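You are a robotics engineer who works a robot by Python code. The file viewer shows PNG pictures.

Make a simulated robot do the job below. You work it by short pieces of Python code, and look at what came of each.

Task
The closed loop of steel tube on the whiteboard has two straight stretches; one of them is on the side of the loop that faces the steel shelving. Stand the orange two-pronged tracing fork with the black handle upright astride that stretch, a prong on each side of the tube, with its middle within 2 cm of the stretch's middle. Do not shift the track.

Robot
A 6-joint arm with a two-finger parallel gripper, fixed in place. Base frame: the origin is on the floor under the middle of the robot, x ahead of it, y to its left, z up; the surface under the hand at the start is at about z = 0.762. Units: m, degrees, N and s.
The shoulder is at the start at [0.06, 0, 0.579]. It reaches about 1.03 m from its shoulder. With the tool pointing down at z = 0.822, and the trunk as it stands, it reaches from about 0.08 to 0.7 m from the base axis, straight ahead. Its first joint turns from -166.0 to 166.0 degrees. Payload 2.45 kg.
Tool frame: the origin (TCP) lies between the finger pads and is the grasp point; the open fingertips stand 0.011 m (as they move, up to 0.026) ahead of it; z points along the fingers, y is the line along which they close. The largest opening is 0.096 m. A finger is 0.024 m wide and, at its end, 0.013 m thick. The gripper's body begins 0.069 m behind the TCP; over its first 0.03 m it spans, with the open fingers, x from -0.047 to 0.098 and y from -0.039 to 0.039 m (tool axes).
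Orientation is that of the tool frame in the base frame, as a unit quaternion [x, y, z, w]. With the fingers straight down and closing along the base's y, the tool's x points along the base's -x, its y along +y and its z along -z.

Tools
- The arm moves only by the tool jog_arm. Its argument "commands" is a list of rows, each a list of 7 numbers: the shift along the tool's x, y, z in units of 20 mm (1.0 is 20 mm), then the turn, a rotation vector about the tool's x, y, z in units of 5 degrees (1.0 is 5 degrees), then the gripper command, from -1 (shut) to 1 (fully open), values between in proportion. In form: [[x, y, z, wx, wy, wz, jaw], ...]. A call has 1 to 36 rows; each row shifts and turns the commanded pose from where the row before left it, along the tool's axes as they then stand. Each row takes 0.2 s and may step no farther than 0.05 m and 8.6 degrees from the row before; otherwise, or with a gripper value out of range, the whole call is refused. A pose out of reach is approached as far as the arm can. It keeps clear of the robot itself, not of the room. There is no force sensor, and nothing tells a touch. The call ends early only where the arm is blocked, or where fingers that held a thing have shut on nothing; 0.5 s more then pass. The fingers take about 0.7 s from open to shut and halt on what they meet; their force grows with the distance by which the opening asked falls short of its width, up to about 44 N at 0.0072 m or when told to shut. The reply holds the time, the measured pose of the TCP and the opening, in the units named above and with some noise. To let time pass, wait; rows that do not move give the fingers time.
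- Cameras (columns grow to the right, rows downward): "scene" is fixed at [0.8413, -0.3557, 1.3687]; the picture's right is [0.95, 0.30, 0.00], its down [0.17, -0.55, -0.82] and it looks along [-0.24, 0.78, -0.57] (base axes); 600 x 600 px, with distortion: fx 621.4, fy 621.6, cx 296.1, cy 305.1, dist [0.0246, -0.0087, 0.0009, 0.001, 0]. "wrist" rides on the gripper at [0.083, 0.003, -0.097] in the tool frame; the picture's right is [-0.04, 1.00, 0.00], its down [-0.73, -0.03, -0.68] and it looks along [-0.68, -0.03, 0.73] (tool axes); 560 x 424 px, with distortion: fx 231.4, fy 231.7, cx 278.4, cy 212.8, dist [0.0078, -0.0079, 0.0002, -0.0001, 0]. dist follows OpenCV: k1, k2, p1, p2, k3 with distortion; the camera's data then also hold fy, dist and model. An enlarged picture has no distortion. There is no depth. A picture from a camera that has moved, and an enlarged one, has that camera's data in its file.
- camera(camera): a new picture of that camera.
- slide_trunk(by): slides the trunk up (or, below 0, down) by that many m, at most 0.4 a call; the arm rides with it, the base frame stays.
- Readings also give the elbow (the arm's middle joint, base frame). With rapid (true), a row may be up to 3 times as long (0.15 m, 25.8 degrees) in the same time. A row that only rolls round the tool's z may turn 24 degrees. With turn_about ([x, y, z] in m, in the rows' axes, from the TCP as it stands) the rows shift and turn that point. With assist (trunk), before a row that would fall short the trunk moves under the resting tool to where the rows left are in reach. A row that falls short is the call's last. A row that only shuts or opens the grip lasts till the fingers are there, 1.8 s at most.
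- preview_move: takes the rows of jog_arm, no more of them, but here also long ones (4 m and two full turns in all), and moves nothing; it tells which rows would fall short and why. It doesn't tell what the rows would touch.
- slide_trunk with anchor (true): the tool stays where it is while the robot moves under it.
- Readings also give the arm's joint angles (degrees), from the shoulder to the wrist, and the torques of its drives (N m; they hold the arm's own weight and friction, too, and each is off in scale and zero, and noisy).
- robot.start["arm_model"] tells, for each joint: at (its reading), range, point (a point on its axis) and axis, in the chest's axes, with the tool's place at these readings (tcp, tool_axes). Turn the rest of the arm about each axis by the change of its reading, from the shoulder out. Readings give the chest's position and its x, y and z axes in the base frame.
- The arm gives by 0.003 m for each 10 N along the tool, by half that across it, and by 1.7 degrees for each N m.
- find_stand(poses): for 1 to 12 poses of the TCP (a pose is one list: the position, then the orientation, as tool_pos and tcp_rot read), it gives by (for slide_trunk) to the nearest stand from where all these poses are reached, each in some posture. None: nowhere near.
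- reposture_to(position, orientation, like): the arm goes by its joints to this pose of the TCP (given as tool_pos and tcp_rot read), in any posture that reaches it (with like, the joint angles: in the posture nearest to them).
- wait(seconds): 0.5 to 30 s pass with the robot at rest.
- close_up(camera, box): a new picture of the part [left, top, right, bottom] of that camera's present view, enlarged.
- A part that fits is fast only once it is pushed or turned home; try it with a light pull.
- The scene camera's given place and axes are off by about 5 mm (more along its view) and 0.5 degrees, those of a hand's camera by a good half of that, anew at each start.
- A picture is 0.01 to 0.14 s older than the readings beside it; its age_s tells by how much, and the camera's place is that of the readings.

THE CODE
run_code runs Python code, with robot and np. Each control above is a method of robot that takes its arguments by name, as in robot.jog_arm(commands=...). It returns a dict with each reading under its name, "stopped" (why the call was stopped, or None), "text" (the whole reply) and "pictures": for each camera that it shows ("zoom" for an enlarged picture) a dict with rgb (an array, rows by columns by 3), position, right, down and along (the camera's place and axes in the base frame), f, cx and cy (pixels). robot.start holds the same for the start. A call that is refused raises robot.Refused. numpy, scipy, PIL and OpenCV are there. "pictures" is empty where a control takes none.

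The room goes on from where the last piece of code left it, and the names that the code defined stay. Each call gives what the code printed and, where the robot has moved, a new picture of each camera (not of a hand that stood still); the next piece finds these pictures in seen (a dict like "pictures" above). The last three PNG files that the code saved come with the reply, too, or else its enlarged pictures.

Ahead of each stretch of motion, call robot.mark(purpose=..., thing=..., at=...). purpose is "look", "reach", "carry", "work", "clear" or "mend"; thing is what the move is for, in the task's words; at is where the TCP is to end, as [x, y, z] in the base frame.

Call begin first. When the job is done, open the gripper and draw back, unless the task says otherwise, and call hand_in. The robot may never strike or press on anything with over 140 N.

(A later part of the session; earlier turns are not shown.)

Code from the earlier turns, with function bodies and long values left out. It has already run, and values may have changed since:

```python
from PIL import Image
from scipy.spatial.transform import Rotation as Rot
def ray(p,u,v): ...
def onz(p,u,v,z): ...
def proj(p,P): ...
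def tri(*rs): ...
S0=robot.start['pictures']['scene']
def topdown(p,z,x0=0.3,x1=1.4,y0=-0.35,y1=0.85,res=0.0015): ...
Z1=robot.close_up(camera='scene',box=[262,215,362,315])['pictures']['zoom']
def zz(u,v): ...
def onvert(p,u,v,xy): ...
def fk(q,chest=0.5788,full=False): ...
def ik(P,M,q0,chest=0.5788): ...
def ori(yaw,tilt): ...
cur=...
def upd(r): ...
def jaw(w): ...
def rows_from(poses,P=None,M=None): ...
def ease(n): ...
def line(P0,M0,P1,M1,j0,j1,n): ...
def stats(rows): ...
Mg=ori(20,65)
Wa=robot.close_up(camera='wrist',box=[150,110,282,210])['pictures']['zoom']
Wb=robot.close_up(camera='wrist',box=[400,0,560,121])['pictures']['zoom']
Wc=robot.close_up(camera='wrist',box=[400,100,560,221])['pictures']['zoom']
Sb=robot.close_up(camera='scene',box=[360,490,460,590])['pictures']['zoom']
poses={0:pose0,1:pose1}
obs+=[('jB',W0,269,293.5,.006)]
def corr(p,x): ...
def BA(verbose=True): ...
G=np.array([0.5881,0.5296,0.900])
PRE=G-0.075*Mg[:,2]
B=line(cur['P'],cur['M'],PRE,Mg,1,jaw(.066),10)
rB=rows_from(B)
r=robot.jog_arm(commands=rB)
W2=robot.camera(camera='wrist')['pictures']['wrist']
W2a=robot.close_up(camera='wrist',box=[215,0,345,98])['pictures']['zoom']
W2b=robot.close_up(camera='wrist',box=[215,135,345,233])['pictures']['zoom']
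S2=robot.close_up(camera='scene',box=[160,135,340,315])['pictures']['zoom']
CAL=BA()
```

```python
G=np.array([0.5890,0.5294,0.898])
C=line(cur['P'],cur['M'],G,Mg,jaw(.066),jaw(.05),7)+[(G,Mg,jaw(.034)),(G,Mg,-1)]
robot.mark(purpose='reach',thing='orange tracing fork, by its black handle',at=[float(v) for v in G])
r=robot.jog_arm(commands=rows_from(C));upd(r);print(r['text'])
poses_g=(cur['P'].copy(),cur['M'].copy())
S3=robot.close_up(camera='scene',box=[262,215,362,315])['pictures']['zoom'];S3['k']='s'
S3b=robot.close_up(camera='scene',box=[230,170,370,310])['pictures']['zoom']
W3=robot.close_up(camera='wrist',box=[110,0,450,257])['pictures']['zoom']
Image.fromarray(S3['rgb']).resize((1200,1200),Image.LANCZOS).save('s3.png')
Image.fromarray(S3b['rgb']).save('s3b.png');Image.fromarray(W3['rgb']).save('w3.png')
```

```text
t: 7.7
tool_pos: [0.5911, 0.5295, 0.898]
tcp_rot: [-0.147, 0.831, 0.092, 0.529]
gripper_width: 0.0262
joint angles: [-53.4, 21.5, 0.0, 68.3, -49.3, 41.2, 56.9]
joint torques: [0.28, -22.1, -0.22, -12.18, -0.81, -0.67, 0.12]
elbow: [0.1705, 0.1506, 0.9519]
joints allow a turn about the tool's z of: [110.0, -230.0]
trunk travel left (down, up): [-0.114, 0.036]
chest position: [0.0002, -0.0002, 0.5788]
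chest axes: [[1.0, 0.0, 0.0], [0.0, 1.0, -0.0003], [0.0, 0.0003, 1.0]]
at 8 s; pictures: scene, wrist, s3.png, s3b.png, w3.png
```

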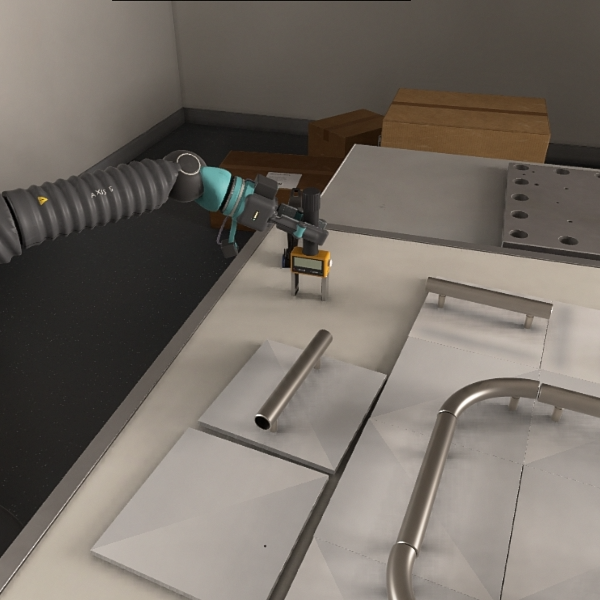

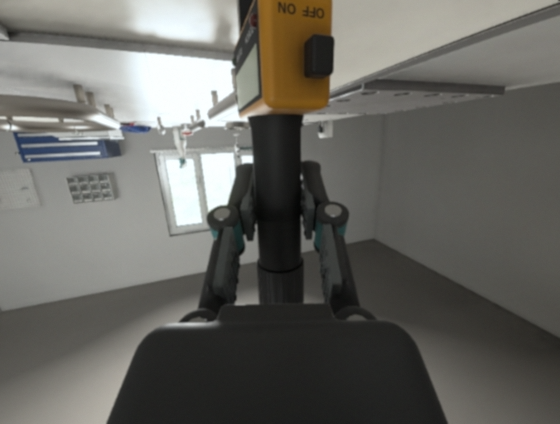

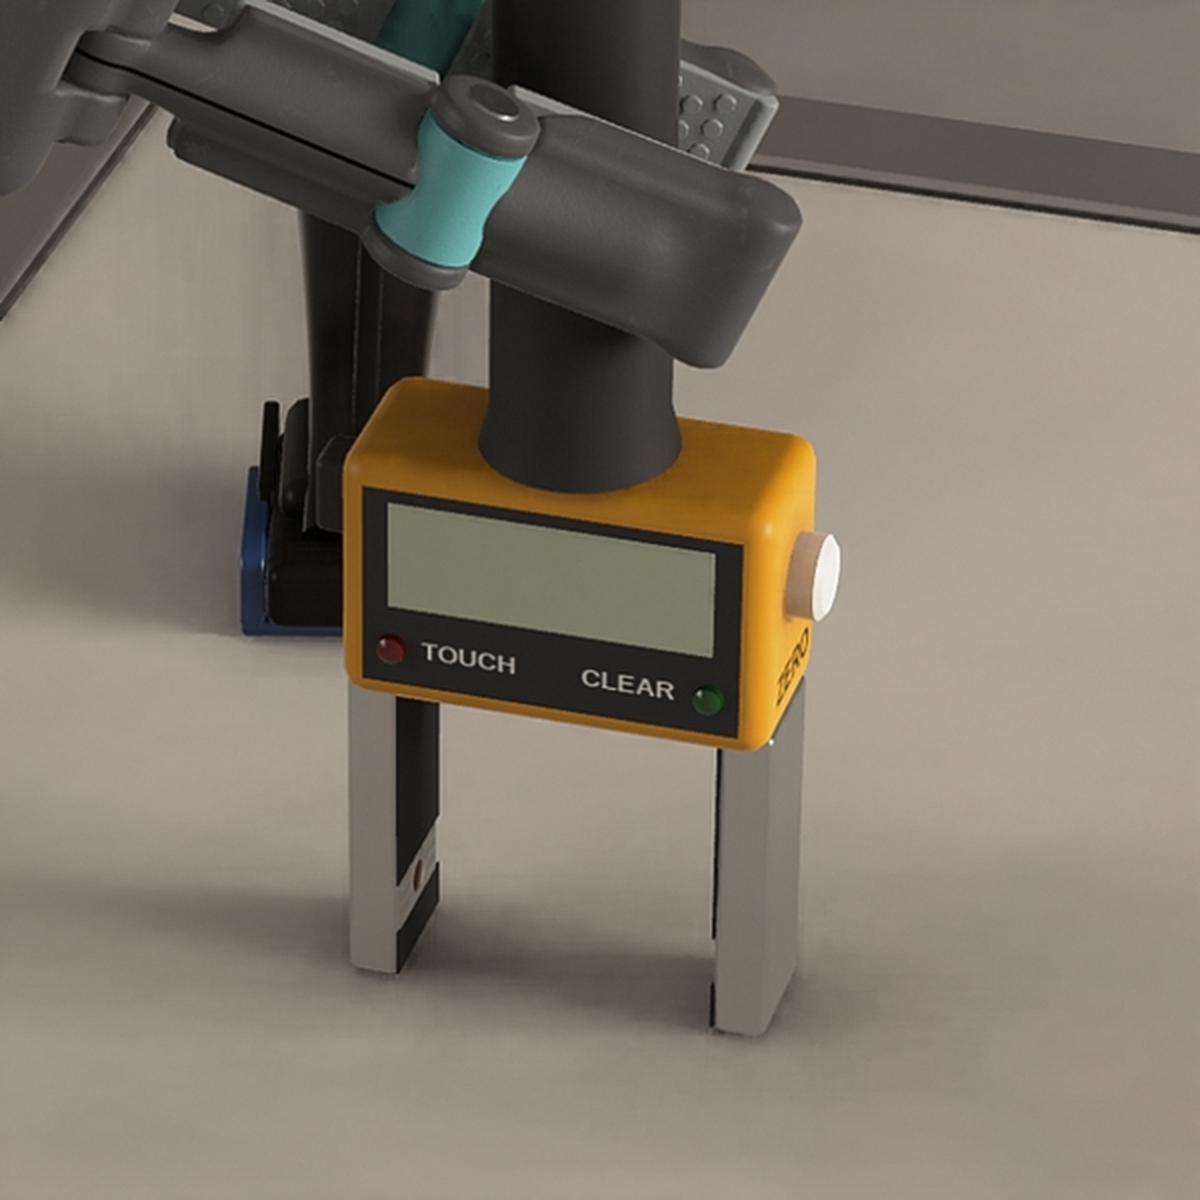

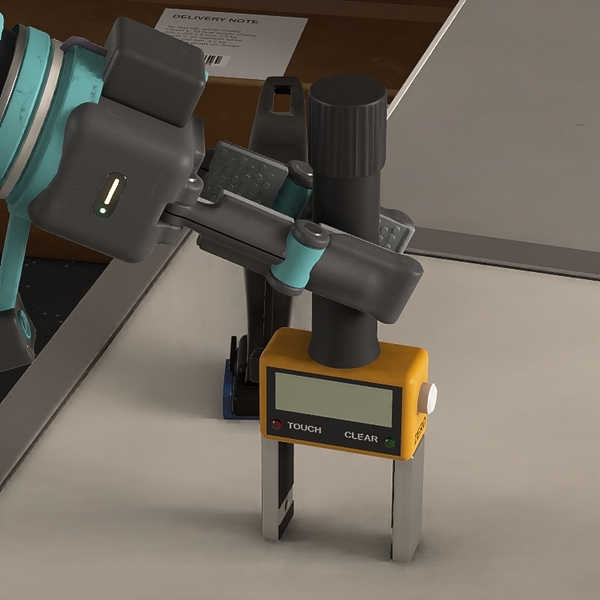

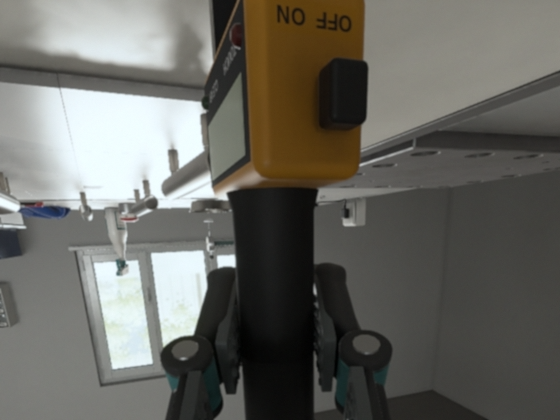

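```python
X=CAL['X'];mid=(X['jA']+X['jB'])/2;d=X['jA']-X['jB'];tyaw=np.degrees(np.arctan2(d[1],d[0]))-90
Pg,Mgm=poses_g;F0=np.array([0.589,0.5294,0.7632])
dy=tyaw-0.2;Rz=Rot.from_euler('z',dy,degrees=True).as_matrix()
Mp=Rz@Mgm;PL=np.array([mid[0],mid[1],F0[2]+0.008])+Rz@(Pg-F0)
HOV=PL+[0,0,0.070];print(mid,tyaw,PL,HOV)
def bez(cs,s):
    cs=[np.array(c,float) for c in cs]
    while len(cs)>1: cs=[a+(b-a)*s for a,b in zip(cs,cs[1:])]
    return cs[0]
def curve(cs,M0,M1,j0,j1,n,r0=0.15):
    ss=np.linspace(0,1,400);ps=np.array([bez(cs,s) for s in ss]);L=np.r_[0,np.cumsum(np.linalg.norm(np.diff(ps,axis=0),axis=1))];L/=L[-1]
    rv=Rot.from_matrix(M0.T@M1).as_rotvec()
    return [(bez(cs,np.interp(e,L,ss)),M0@Rot.from_rotvec(rv*max(0,(e-r0)/(1-r0))).as_matrix(),j0+(j1-j0)*e) for e in ease(n)]
D=curve([Pg,Pg+[0,0,.10],Pg+[0.01,-0.02,.11],HOV+[-.03,.06,.025],HOV],Mgm,Mp,-1,-1,22)
q=cur['q']
for p,m,j in D:
    q,e=ik(p,m,q);print(p,round(p[2]-(Pg[2]-F0[2]),3),q.round(0),round(e,4))
rD=rows_from(D);stats(rD)
print(robot.preview_move(commands=rows_from(D+line(HOV,Mp,PL,Mp,-1,-1,8)))['text'])
```

```text
[0.8423 0.139  0.8112] -5.653165942891832 [0.8444 0.1388 0.906 ] [0.8444 0.1388 0.976 ]
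[0.5911 0.5295 0.9012] 0.766 [-53.  22.   0.  68. -49.  41.  56.] 0.0
[0.5912 0.5293 0.9102] 0.775 [-53.  22.   0.  66. -48.  42.  55.] 0.0
[0.5917 0.5284 0.9246] 0.79 [-53.  22.   0.  63. -46.  44.  52.] 0.0
[0.594  0.5248 0.9432] 0.808 [-53.  23.   0.  60. -44.  46.  49.] 0.0
[0.6007 0.5143 0.9625] 0.828 [-52.  23.   0.  57. -41.  47.  45.] 0.0
[0.613  0.4955 0.9769] 0.842 [-50.  22.   0.  55. -38.  48.  41.] 0.0
[0.6286 0.4719 0.9859] 0.851 [-47.  22.   0.  55. -35.  47.  38.] 0.0
[0.6461 0.4455 0.9914] 0.857 [-44.  21.   0.  55. -32.  46.  34.] 0.0
[0.6648 0.4175 0.9947] 0.86 [-41.  20.   0.  55. -29.  45.  31.] 0.0
[0.6842 0.3883 0.9964] 0.862 [-37.  20.   0.  55. -25.  44.  27.] 0.0
[0.704  0.3586 0.9971] 0.862 [-33.  20.   0.  55. -22.  43.  23.] 0.0
[0.7237 0.3288 0.9969] 0.862 [-30.  20.   0.  55. -18.  42.  19.] 0.0
[0.743  0.2996 0.996 ] 0.861 [-26.  21.   0.  54. -14.  41.  14.] 0.0
[0.7616 0.2713 0.9946] 0.86 [-23.  22.   0.  53. -10.  41.  10.] 0.0
[0.7791 0.2444 0.9927] 0.858 [-20.  23.   0.  52.  -6.  41.   6.] 0.0
[0.7953 0.2195 0.9905] 0.856 [-17.  24.   0.  50.  -2.  41.   2.] 0.0
[0.8096 0.197  0.988 ] 0.853 [-15.  26.   0.  48.   0.  41.  -1.] 0.0
[0.8219 0.1774 0.9852] 0.85 [-13.  27.   0.  46.   3.  42.  -3.] 0.0
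[0.8317 0.1613 0.9823] 0.847 [-11.  28.   0.  45.   5.  42.  -5.] 0.0
[0.8388 0.1491 0.9794] 0.845 [-10.  29.   0.  44.   6.  42.  -7.] 0.0
[0.843  0.1415 0.977 ] 0.842 [-9. 30.  0. 44.  7. 42. -7.] 0.0
[0.8444 0.1388 0.976 ] 0.841 [-9. 30.  0. 44.  7. 42. -8.] 0.0
22 rows, max step 0.035672839698658164 max turn 0.4682118865353011
every row is in reach
at 8 s; pictures: scene, wrist
```

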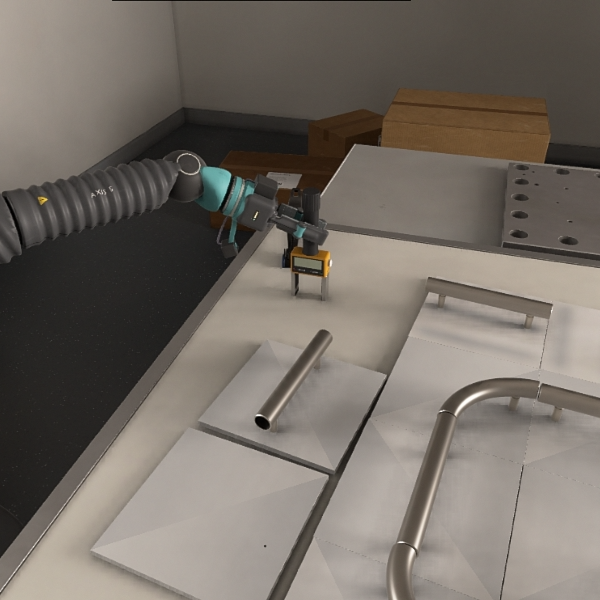

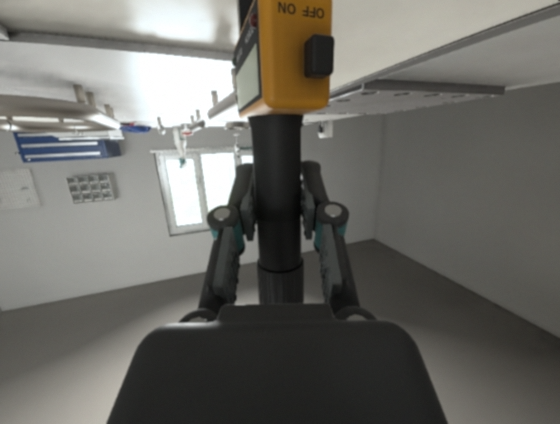

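```python
robot.mark(purpose='carry',thing='orange tracing fork, to stand astride the straight stretch facing the steel shelving',at=[float(v) for v in PL])
r=robot.jog_arm(commands=rD);upd(r);print(r['text'])
pose_h=(cur['P'].copy(),cur['M'].copy())
S4=robot.close_up(camera='scene',box=[360,350,510,500])['pictures']['zoom'];S4['k']='s'
W4=robot.close_up(camera='wrist',box=[110,0,450,257])['pictures']['zoom']
Image.fromarray(S4['rgb']).resize((1200,1200),Image.LANCZOS).save('s4.png')
Image.fromarray(np.hstack([W3['rgb'],W4['rgb']])).save('w4.png')
for n in ('red','green','d_tl','d_bl','d_tr','d_br','Lfl','Rfl'):
    Q=cur['P']+cur['M']@Mgm.T@(X[n]-Pg);print(n,Q,proj(corr(S4,CAL),Q)*2+.5)
```

```text
t: 12.5
tool_pos: [0.8452, 0.1387, 0.9735]
tcp_rot: [-0.104, 0.838, 0.069, 0.53]
gripper_width: 0.0262
joint angles: [-8.5, 29.8, 0.0, 43.5, 8.2, 42.4, -8.4]
joint torques: [0.23, -27.19, -0.14, -13.12, 0.14, -1.75, -0.04]
elbow: [0.2968, 0.037, 0.9203]
joints allow a turn about the tool's z of: [180.0, -160.0]
trunk travel left (down, up): [-0.114, 0.036]
chest position: [0.0003, -0.0003, 0.5788]
chest axes: [[1.0, 0.0, -0.0002], [0.0, 1.0, -0.0001], [0.0002, 0.0001, 1.0]]
red [0.8179 0.1259 0.8982] [431.4712 607.2853]
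green [0.8648 0.1216 0.8977] [793.4778 711.5009]
d_tl [0.8177 0.1264 0.9218] [449.5662 472.5463]
d_bl [0.8174 0.1264 0.9052] [433.8395 565.3307]
d_tr [0.8656 0.1219 0.9214] [827.3508 577.5312]
d_br [0.8652 0.1219 0.9045] [804.7653 672.6403]
Lfl [0.8098 0.1328 0.839 ] [335.7464 865.9706]
Rfl [0.8654 0.1265 0.8391] [738.1575 992.7624]
at 13 s; pictures: scene, wrist, s4.png, w4.png
```

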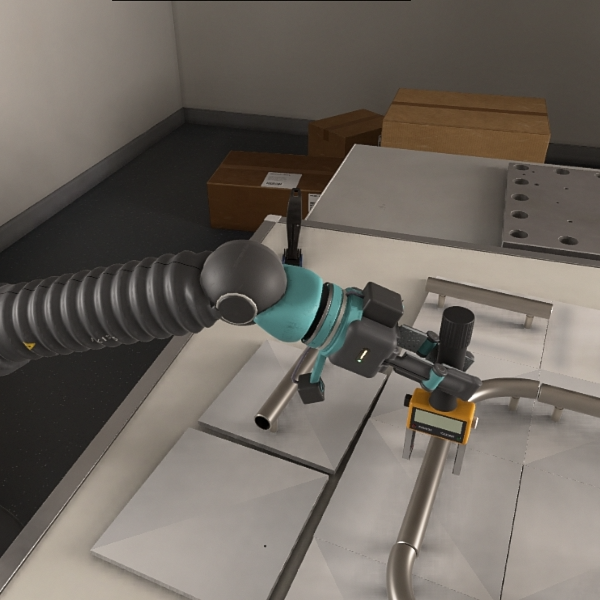

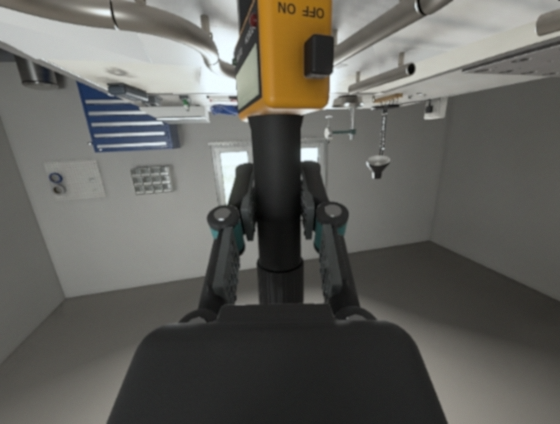

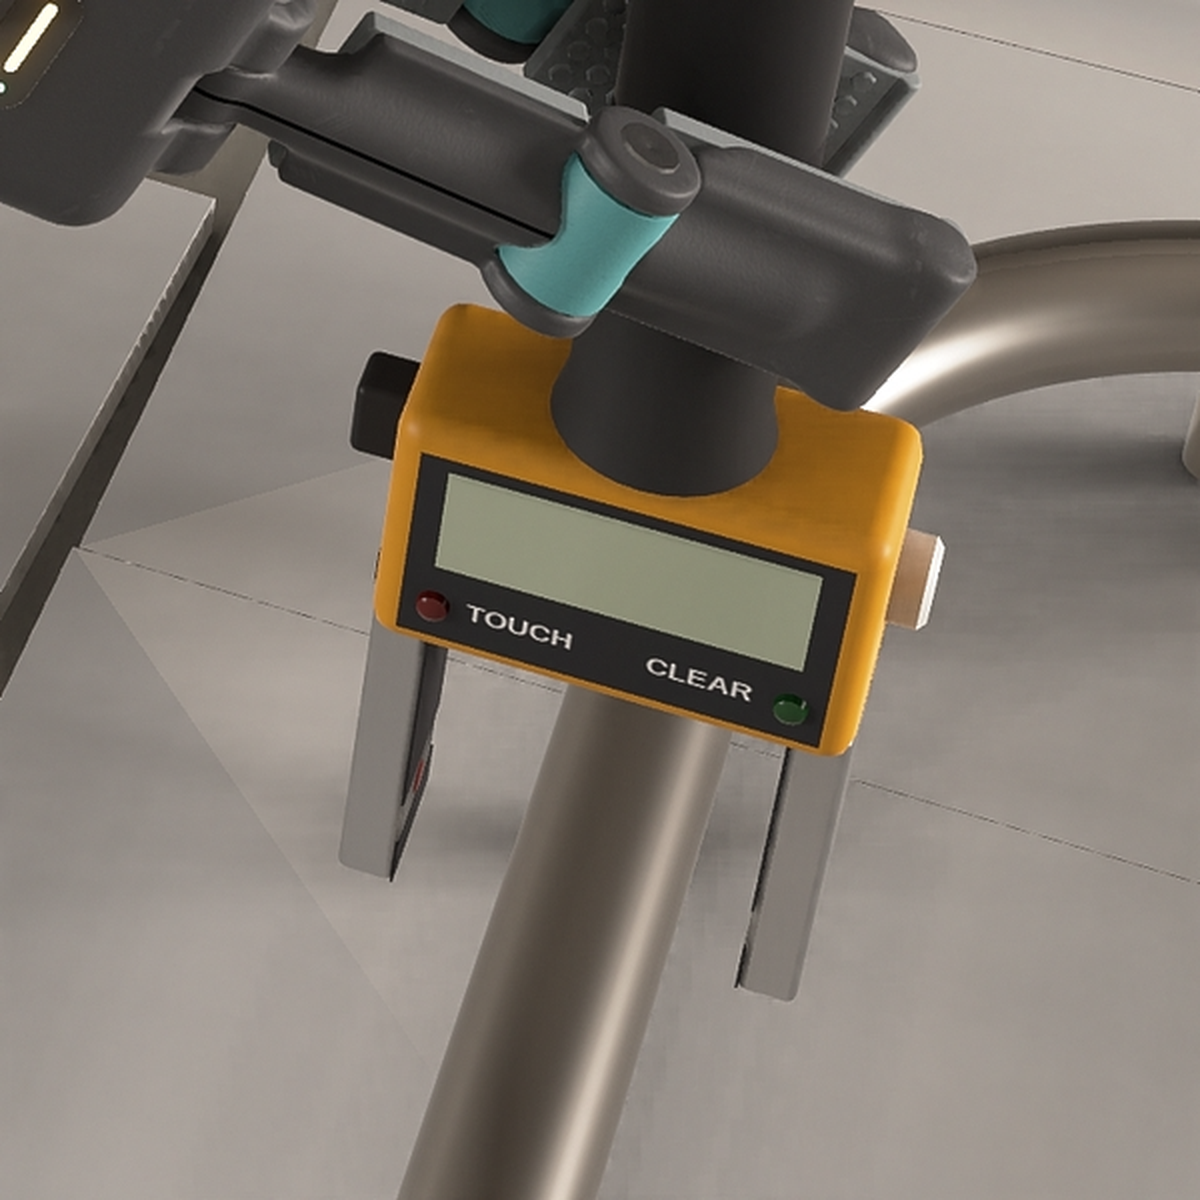

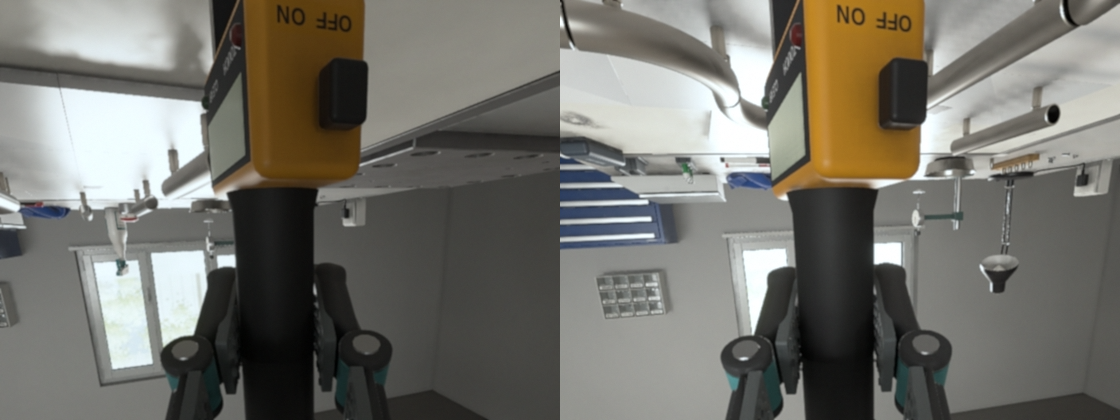

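```python
print(np.degrees(Rot.from_matrix(cur['M']@Mp.T).as_rotvec()))
PE=np.array([0.8450,0.1386,0.9055])
E=line(cur['P'],cur['M'],PE,cur['M'],-1,-1,10)
robot.mark(purpose='carry',thing='orange tracing fork, to stand astride the straight stretch facing the steel shelving',at=[float(v) for v in PE])
r=robot.jog_arm(commands=rows_from(E));upd(r);print(r['text'])
S5=robot.close_up(camera='scene',box=[355,385,505,535])['pictures']['zoom'];S5['k']='s'
W5=robot.close_up(camera='wrist',box=[110,0,450,257])['pictures']['zoom']
Image.fromarray(S5['rgb']).resize((1200,1200),Image.LANCZOS).save('s5.png')
Image.fromarray(np.hstack([W4['rgb'],W5['rgb']])).save('w5.png')
for n in ('red','green','Lfl','Rfl'):
    Q=cur['P']+cur['M']@Mgm.T@(X[n]-Pg);print(n,Q,proj(corr(S5,CAL),Q)*2+.5)
print(np.degrees(Rot.from_matrix(cur['M']@Mp.T).as_rotvec()))
```

```text
[0.3793 0.3763 0.2312]
t: 14.8
tool_pos: [0.8439, 0.1375, 0.909]
tcp_rot: [-0.105, 0.836, 0.069, 0.534]
gripper_width: 0.0262
joint angles: [-8.4, 25.6, 0.0, 60.5, 11.4, 29.3, -12.3]
joint torques: [0.42, -21.98, -0.11, -10.0, 0.21, -0.36, 0.06]
elbow: [0.2757, 0.0318, 0.9375]
joints allow a turn about the tool's z of: [180.0, -160.0]
trunk travel left (down, up): [-0.114, 0.036]
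chest position: [0.0002, -0.0003, 0.579]
chest axes: [[1.0, 0.0, 0.0001], [0.0, 1.0, -0.0001], [-0.0001, 0.0001, 1.0]]
red [0.8173 0.1247 0.8335] [416.9597 669.8687]
green [0.8642 0.1204 0.8334] [759.3408 773.6093]
Lfl [0.8097 0.1316 0.7742] [332.4277 898.1082]
Rfl [0.8653 0.1253 0.7748] [ 714.3264 1024.1105]
[ 0.3807 -0.1373  0.3212]
at 15 s; pictures: scene, wrist, s5.png, w5.png
```

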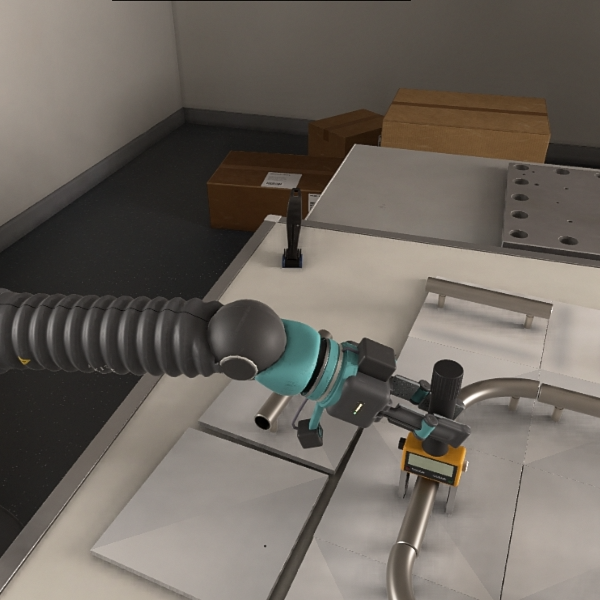

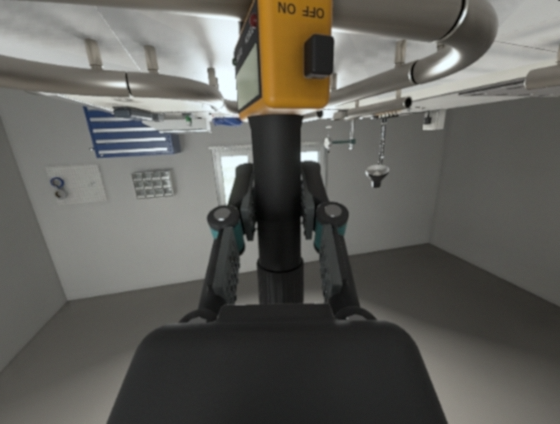

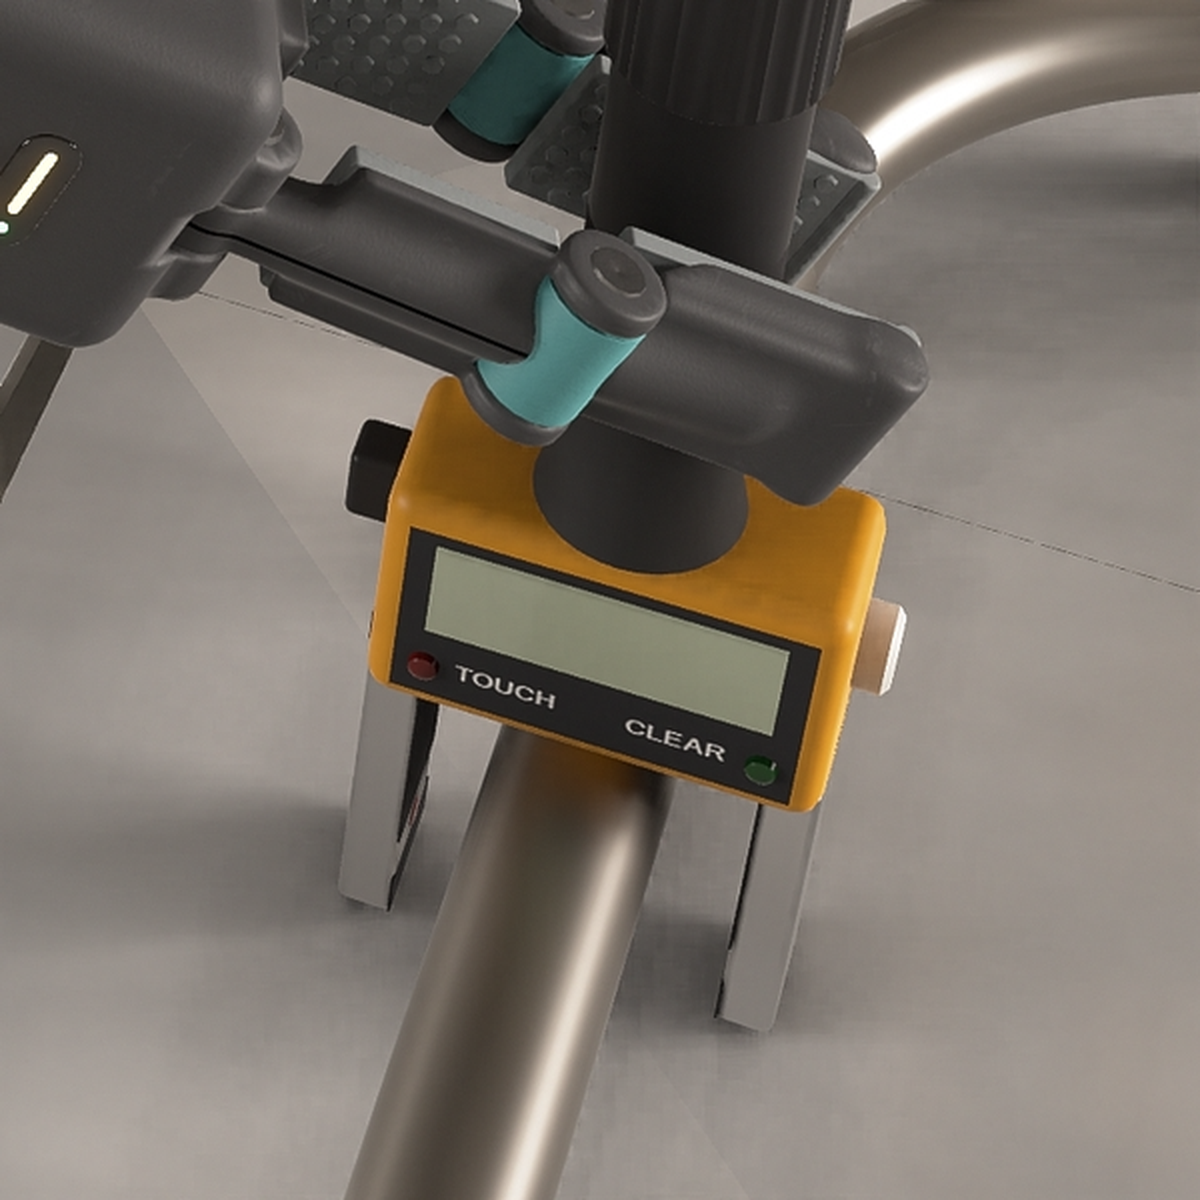

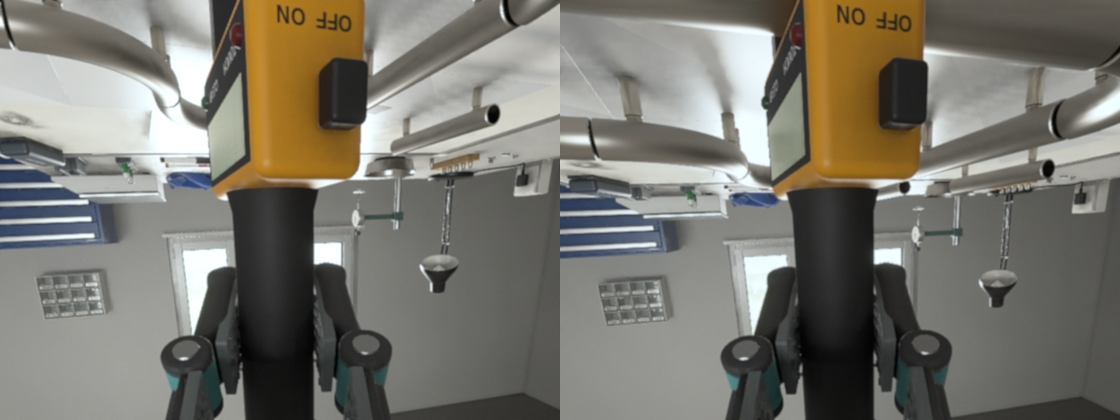

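```python
cWb=corr(Wb,CAL);cWa=corr(Wa,CAL);cZ1=corr(Z1,CAL);cWc=corr(Wc,CAL)
a=onvert(cWb,*zz(863,82),X['Lfl'][:2]);b=onvert(cWb,*zz(900,398),X['Lfl'][:2]);print('visible prong',a,b,b[2]-a[2])
for (u,v),f in (((301,240),.15),((857,252),.85)):
    xy=(X['jB']*(1-f)+X['jA']*f)[:2];print('post base',onvert(cWa,*zz(u,v),xy))
for (u,v),f in (((301,229),.15),((857,242),.85)):
    xy=(X['jB']*(1-f)+X['jA']*f)[:2]-[.0055,0];print('post base near edge',onvert(cWa,*zz(u,v),xy))
print('tube centre',onvert(cWa,*zz(857,388),(X['jB']*.15+X['jA']*.85)[:2]))
c=onz(cWc,*zz(429,154),.7632);print('tile edge',c,onvert(cWc,*zz(431,180),c[:2]))
print('tile corner',tri(ray(cWa,*zz(999,63)),ray(corr(S4,CAL),*zz(76,547))))
S6=robot.close_up(camera='scene',box=[380,450,480,550])['pictures']['zoom']
im=S6['rgb'][150:450,50:500].astype(float);im=np.clip((im-60)*2.0,0,255).astype(np.uint8)
Image.fromarray(im).resize((1350,900),Image.LANCZOS).save('s6.png')
S7=robot.close_up(camera='scene',box=[70,500,170,600])['pictures']['zoom'];S7['k']='s'
Image.fromarray(S7['rgb']).resize((1200,1200),Image.LANCZOS).save('s7.png')
```

```text
visible prong [0.5574 0.5194 0.7633] [0.5579 0.5191 0.8143] 0.05096977488622567
post base [0.8363 0.0716 0.7738]
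post base [0.8495 0.2123 0.7743]
post base near edge [0.8315 0.0735 0.773 ]
post base near edge [0.8441 0.2129 0.7739]
tube centre [0.8495 0.2117 0.8112]
tile edge [0.7997 0.6506 0.7632] [0.7998 0.6505 0.7713]
tile corner (array([0.7532, 0.2518, 0.7725]), [0.0006030915400104882, 0.0006030915400102083])
at 15 s; pictures: s6.png, s7.png
```

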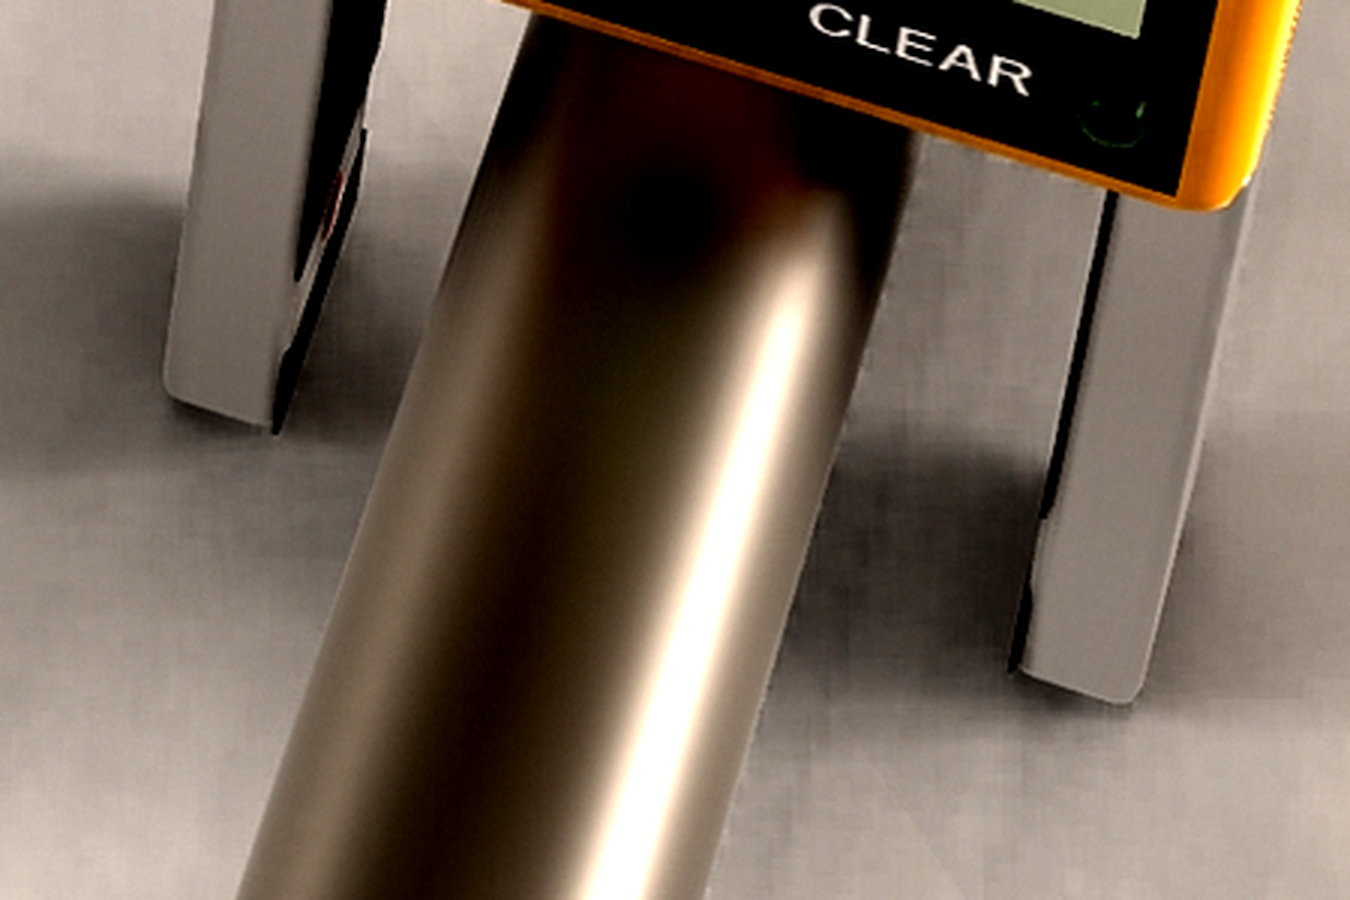

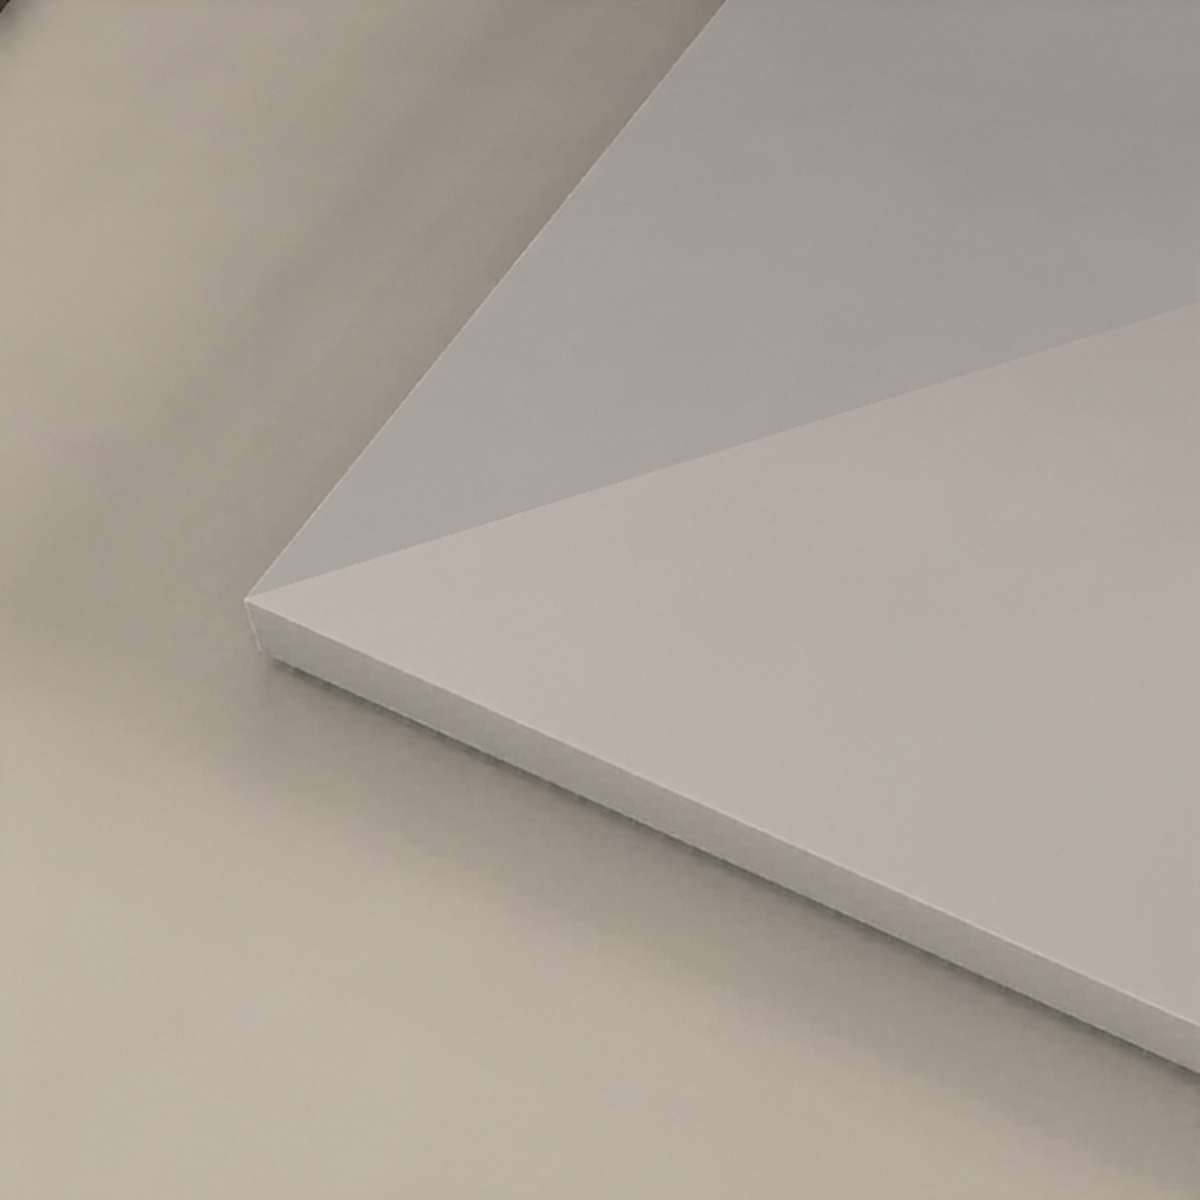

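```python
P,M=cur['P'],cur['M'];BACK=P-0.13*M[:,2]
Fp=[(P,M,jaw(.034)),(P,M,jaw(.06))]+line(P,M,BACK,M,jaw(.07),1,9)
robot.mark(purpose='clear',thing='orange tracing fork',at=[float(v) for v in BACK])
r=robot.jog_arm(commands=rows_from(Fp));upd(r);print(r['text'])
poses[3]=(cur['P'].copy(),cur['M'].copy())
S8=robot.close_up(camera='scene',box=[355,385,505,535])['pictures']['zoom'];S8['k']='s'
Image.fromarray(S8['rgb']).resize((1200,1200),Image.LANCZOS).save('s8.png')
S9=robot.camera(camera='scene')['pictures']['scene']
df=np.abs(S9['rgb'].astype(float)*S0['rgb'][:80].mean()/S9['rgb'][:80].mean()-S0['rgb']).mean(2)
Image.fromarray(np.clip(df*5,0,255).astype(np.uint8)).resize((1000,1000)).save('df.png')
Sb2=robot.close_up(camera='scene',box=[360,490,460,590])['pictures']['zoom']
Image.fromarray(np.hstack([Sb['rgb'],Sb2['rgb']])).save('sb2.png')
```

```text
t: 19.3
tool_pos: [0.7307, 0.1082, 0.9611]
tcp_rot: [-0.106, 0.839, 0.068, 0.53]
gripper_width: 0.0956
joint angles: [-6.9, 8.5, 0.0, 76.8, 13.4, 30.9, -14.7]
joint torques: [0.11, -17.0, -0.26, -12.42, 0.22, -1.39, -0.01]
elbow: [0.1587, 0.0125, 0.9812]
joints allow a turn about the tool's z of: [180.0, -160.0]
trunk travel left (down, up): [-0.114, 0.036]
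chest position: [0.0002, -0.0003, 0.5788]
chest axes: [[1.0, 0.0, 0.0], [0.0, 1.0, -0.0001], [0.0, 0.0001, 1.0]]
at 19 s; pictures: scene, wrist, s8.png, df.png, sb2.png
```

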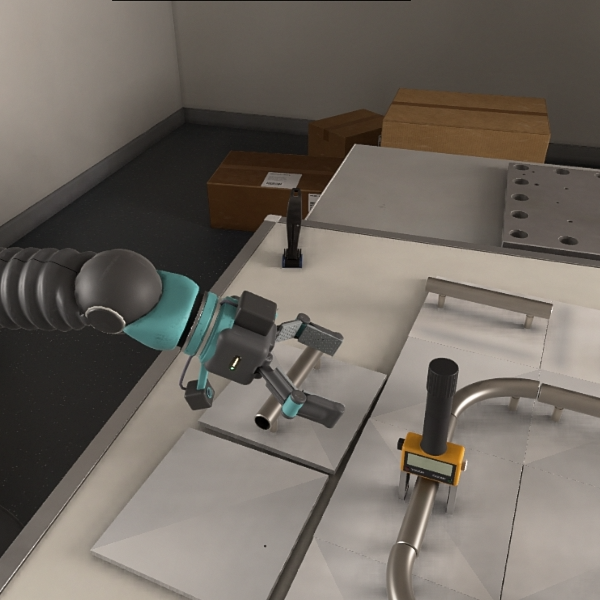

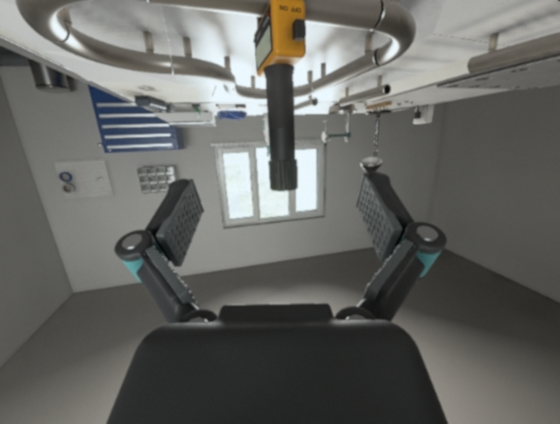

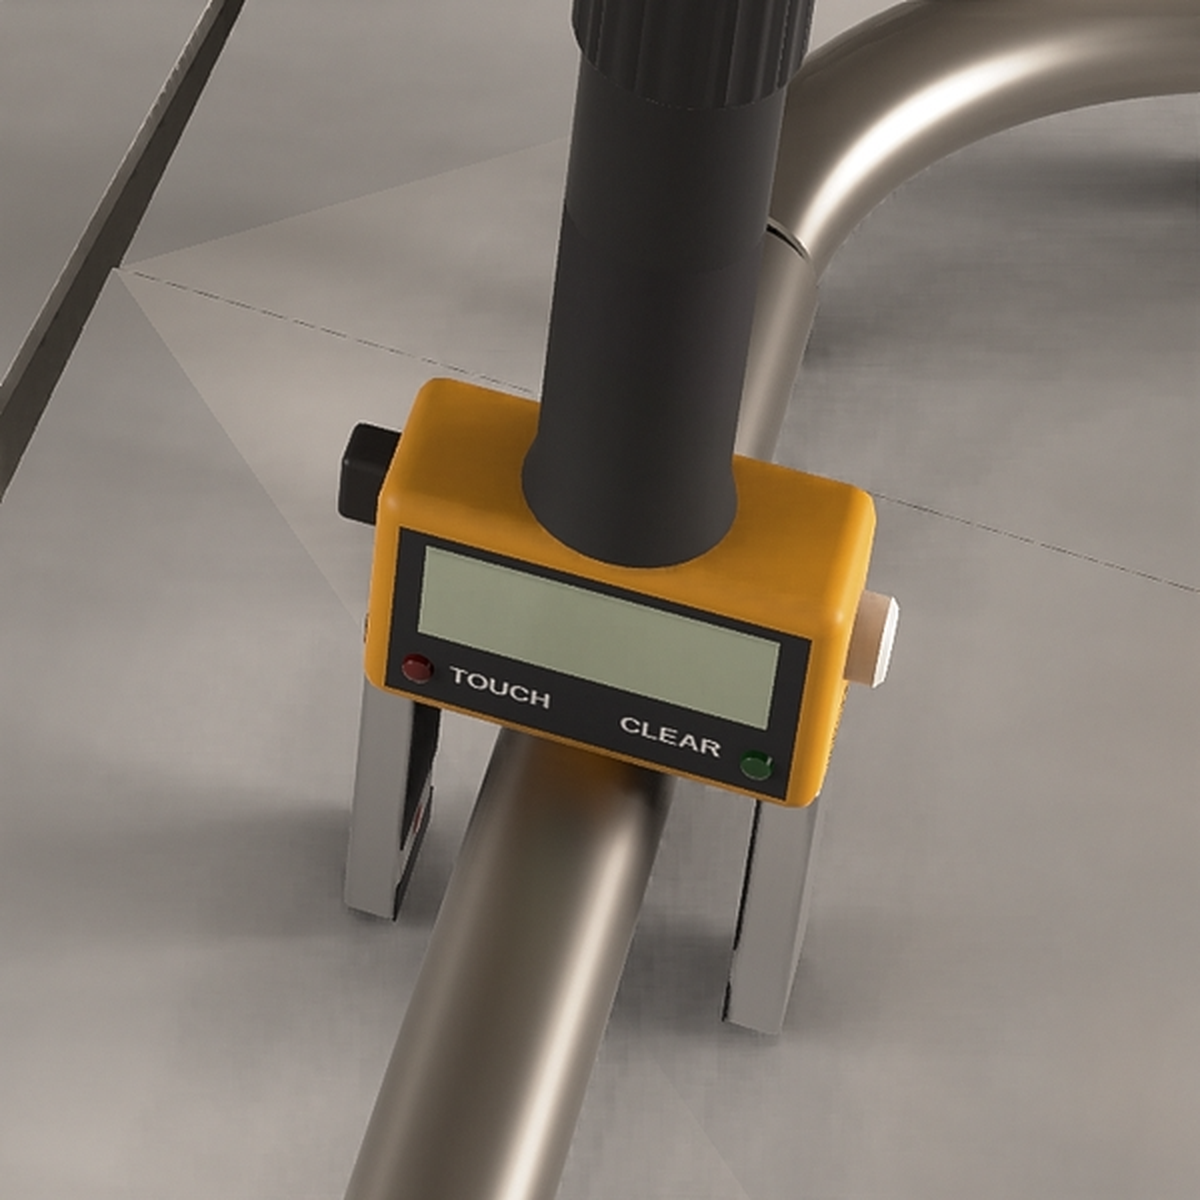

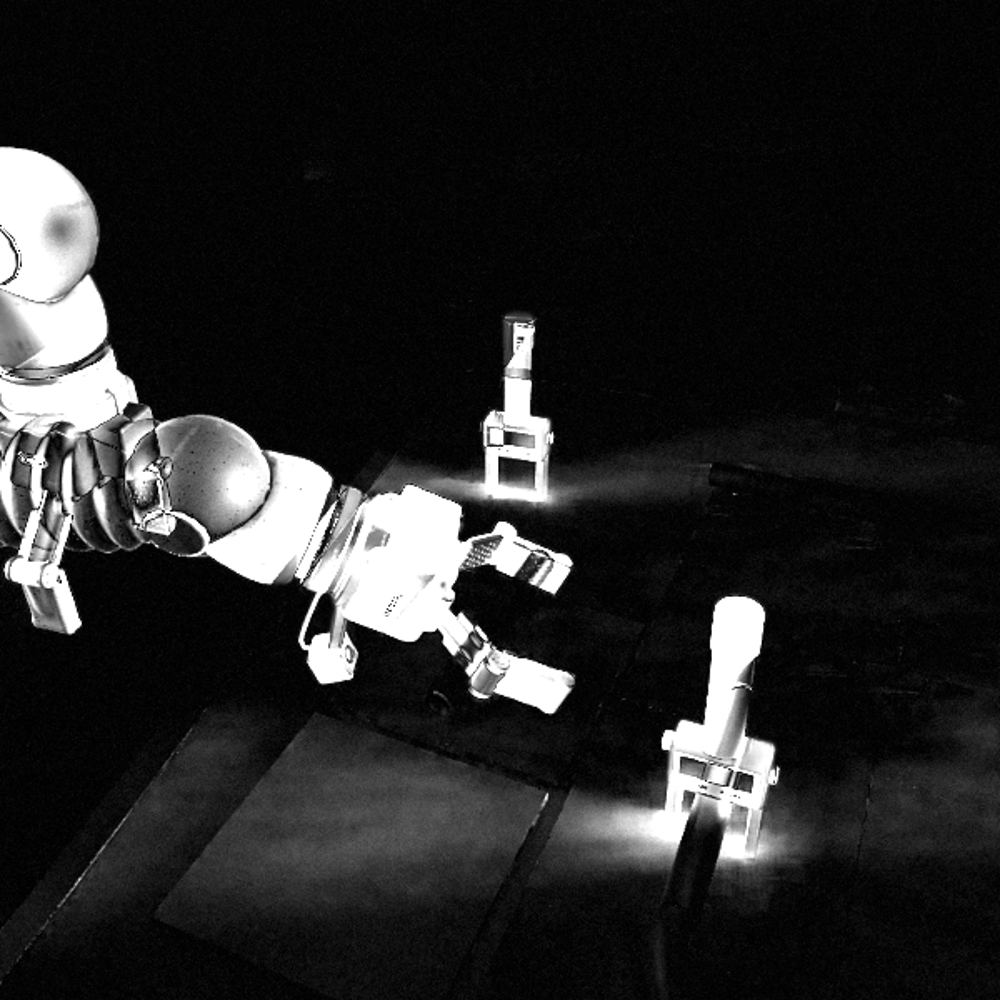

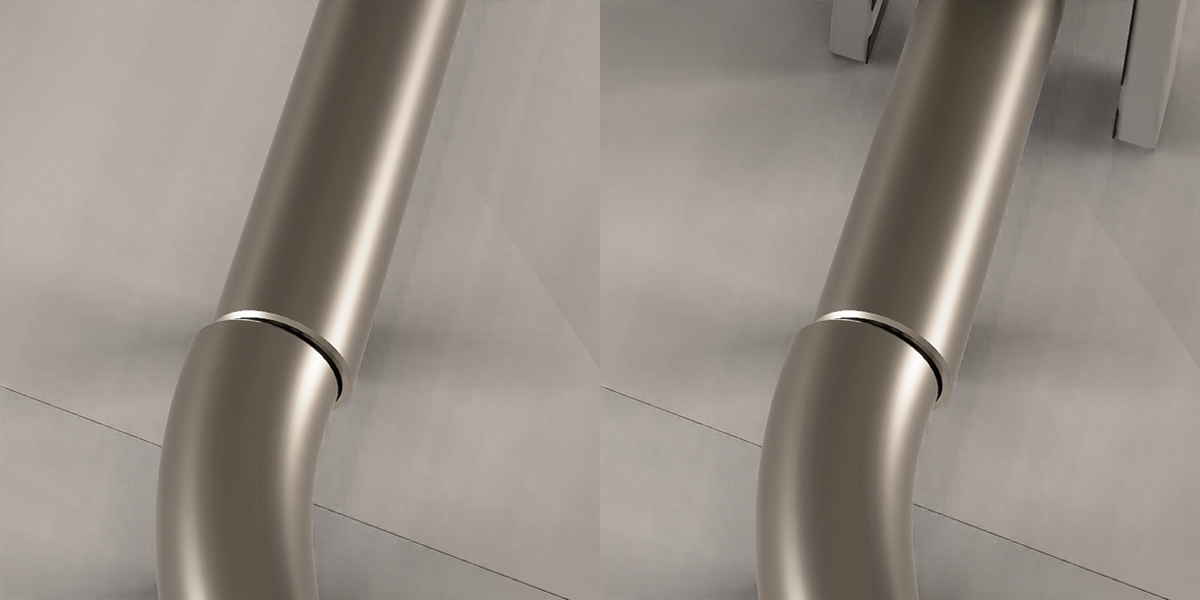

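```python
S10=robot.close_up(camera='scene',box=[392,340,492,440])['pictures']['zoom'];S10['k']='s'
W6=robot.close_up(camera='wrist',box=[215,0,347,99])['pictures']['zoom'];W6['k']=3
W7=robot.close_up(camera='wrist',box=[215,105,347,204])['pictures']['zoom'];W7['k']=3
for n,p in (('s10',S10),('w6',W6),('w7',W7)):
    Image.fromarray(p['rgb']).resize((p['rgb'].shape[1]*2,p['rgb'].shape[0]*2),Image.LANCZOS).save(n+'.png')
```

```text
at 19 s; pictures: s10.png, w6.png, w7.png
```

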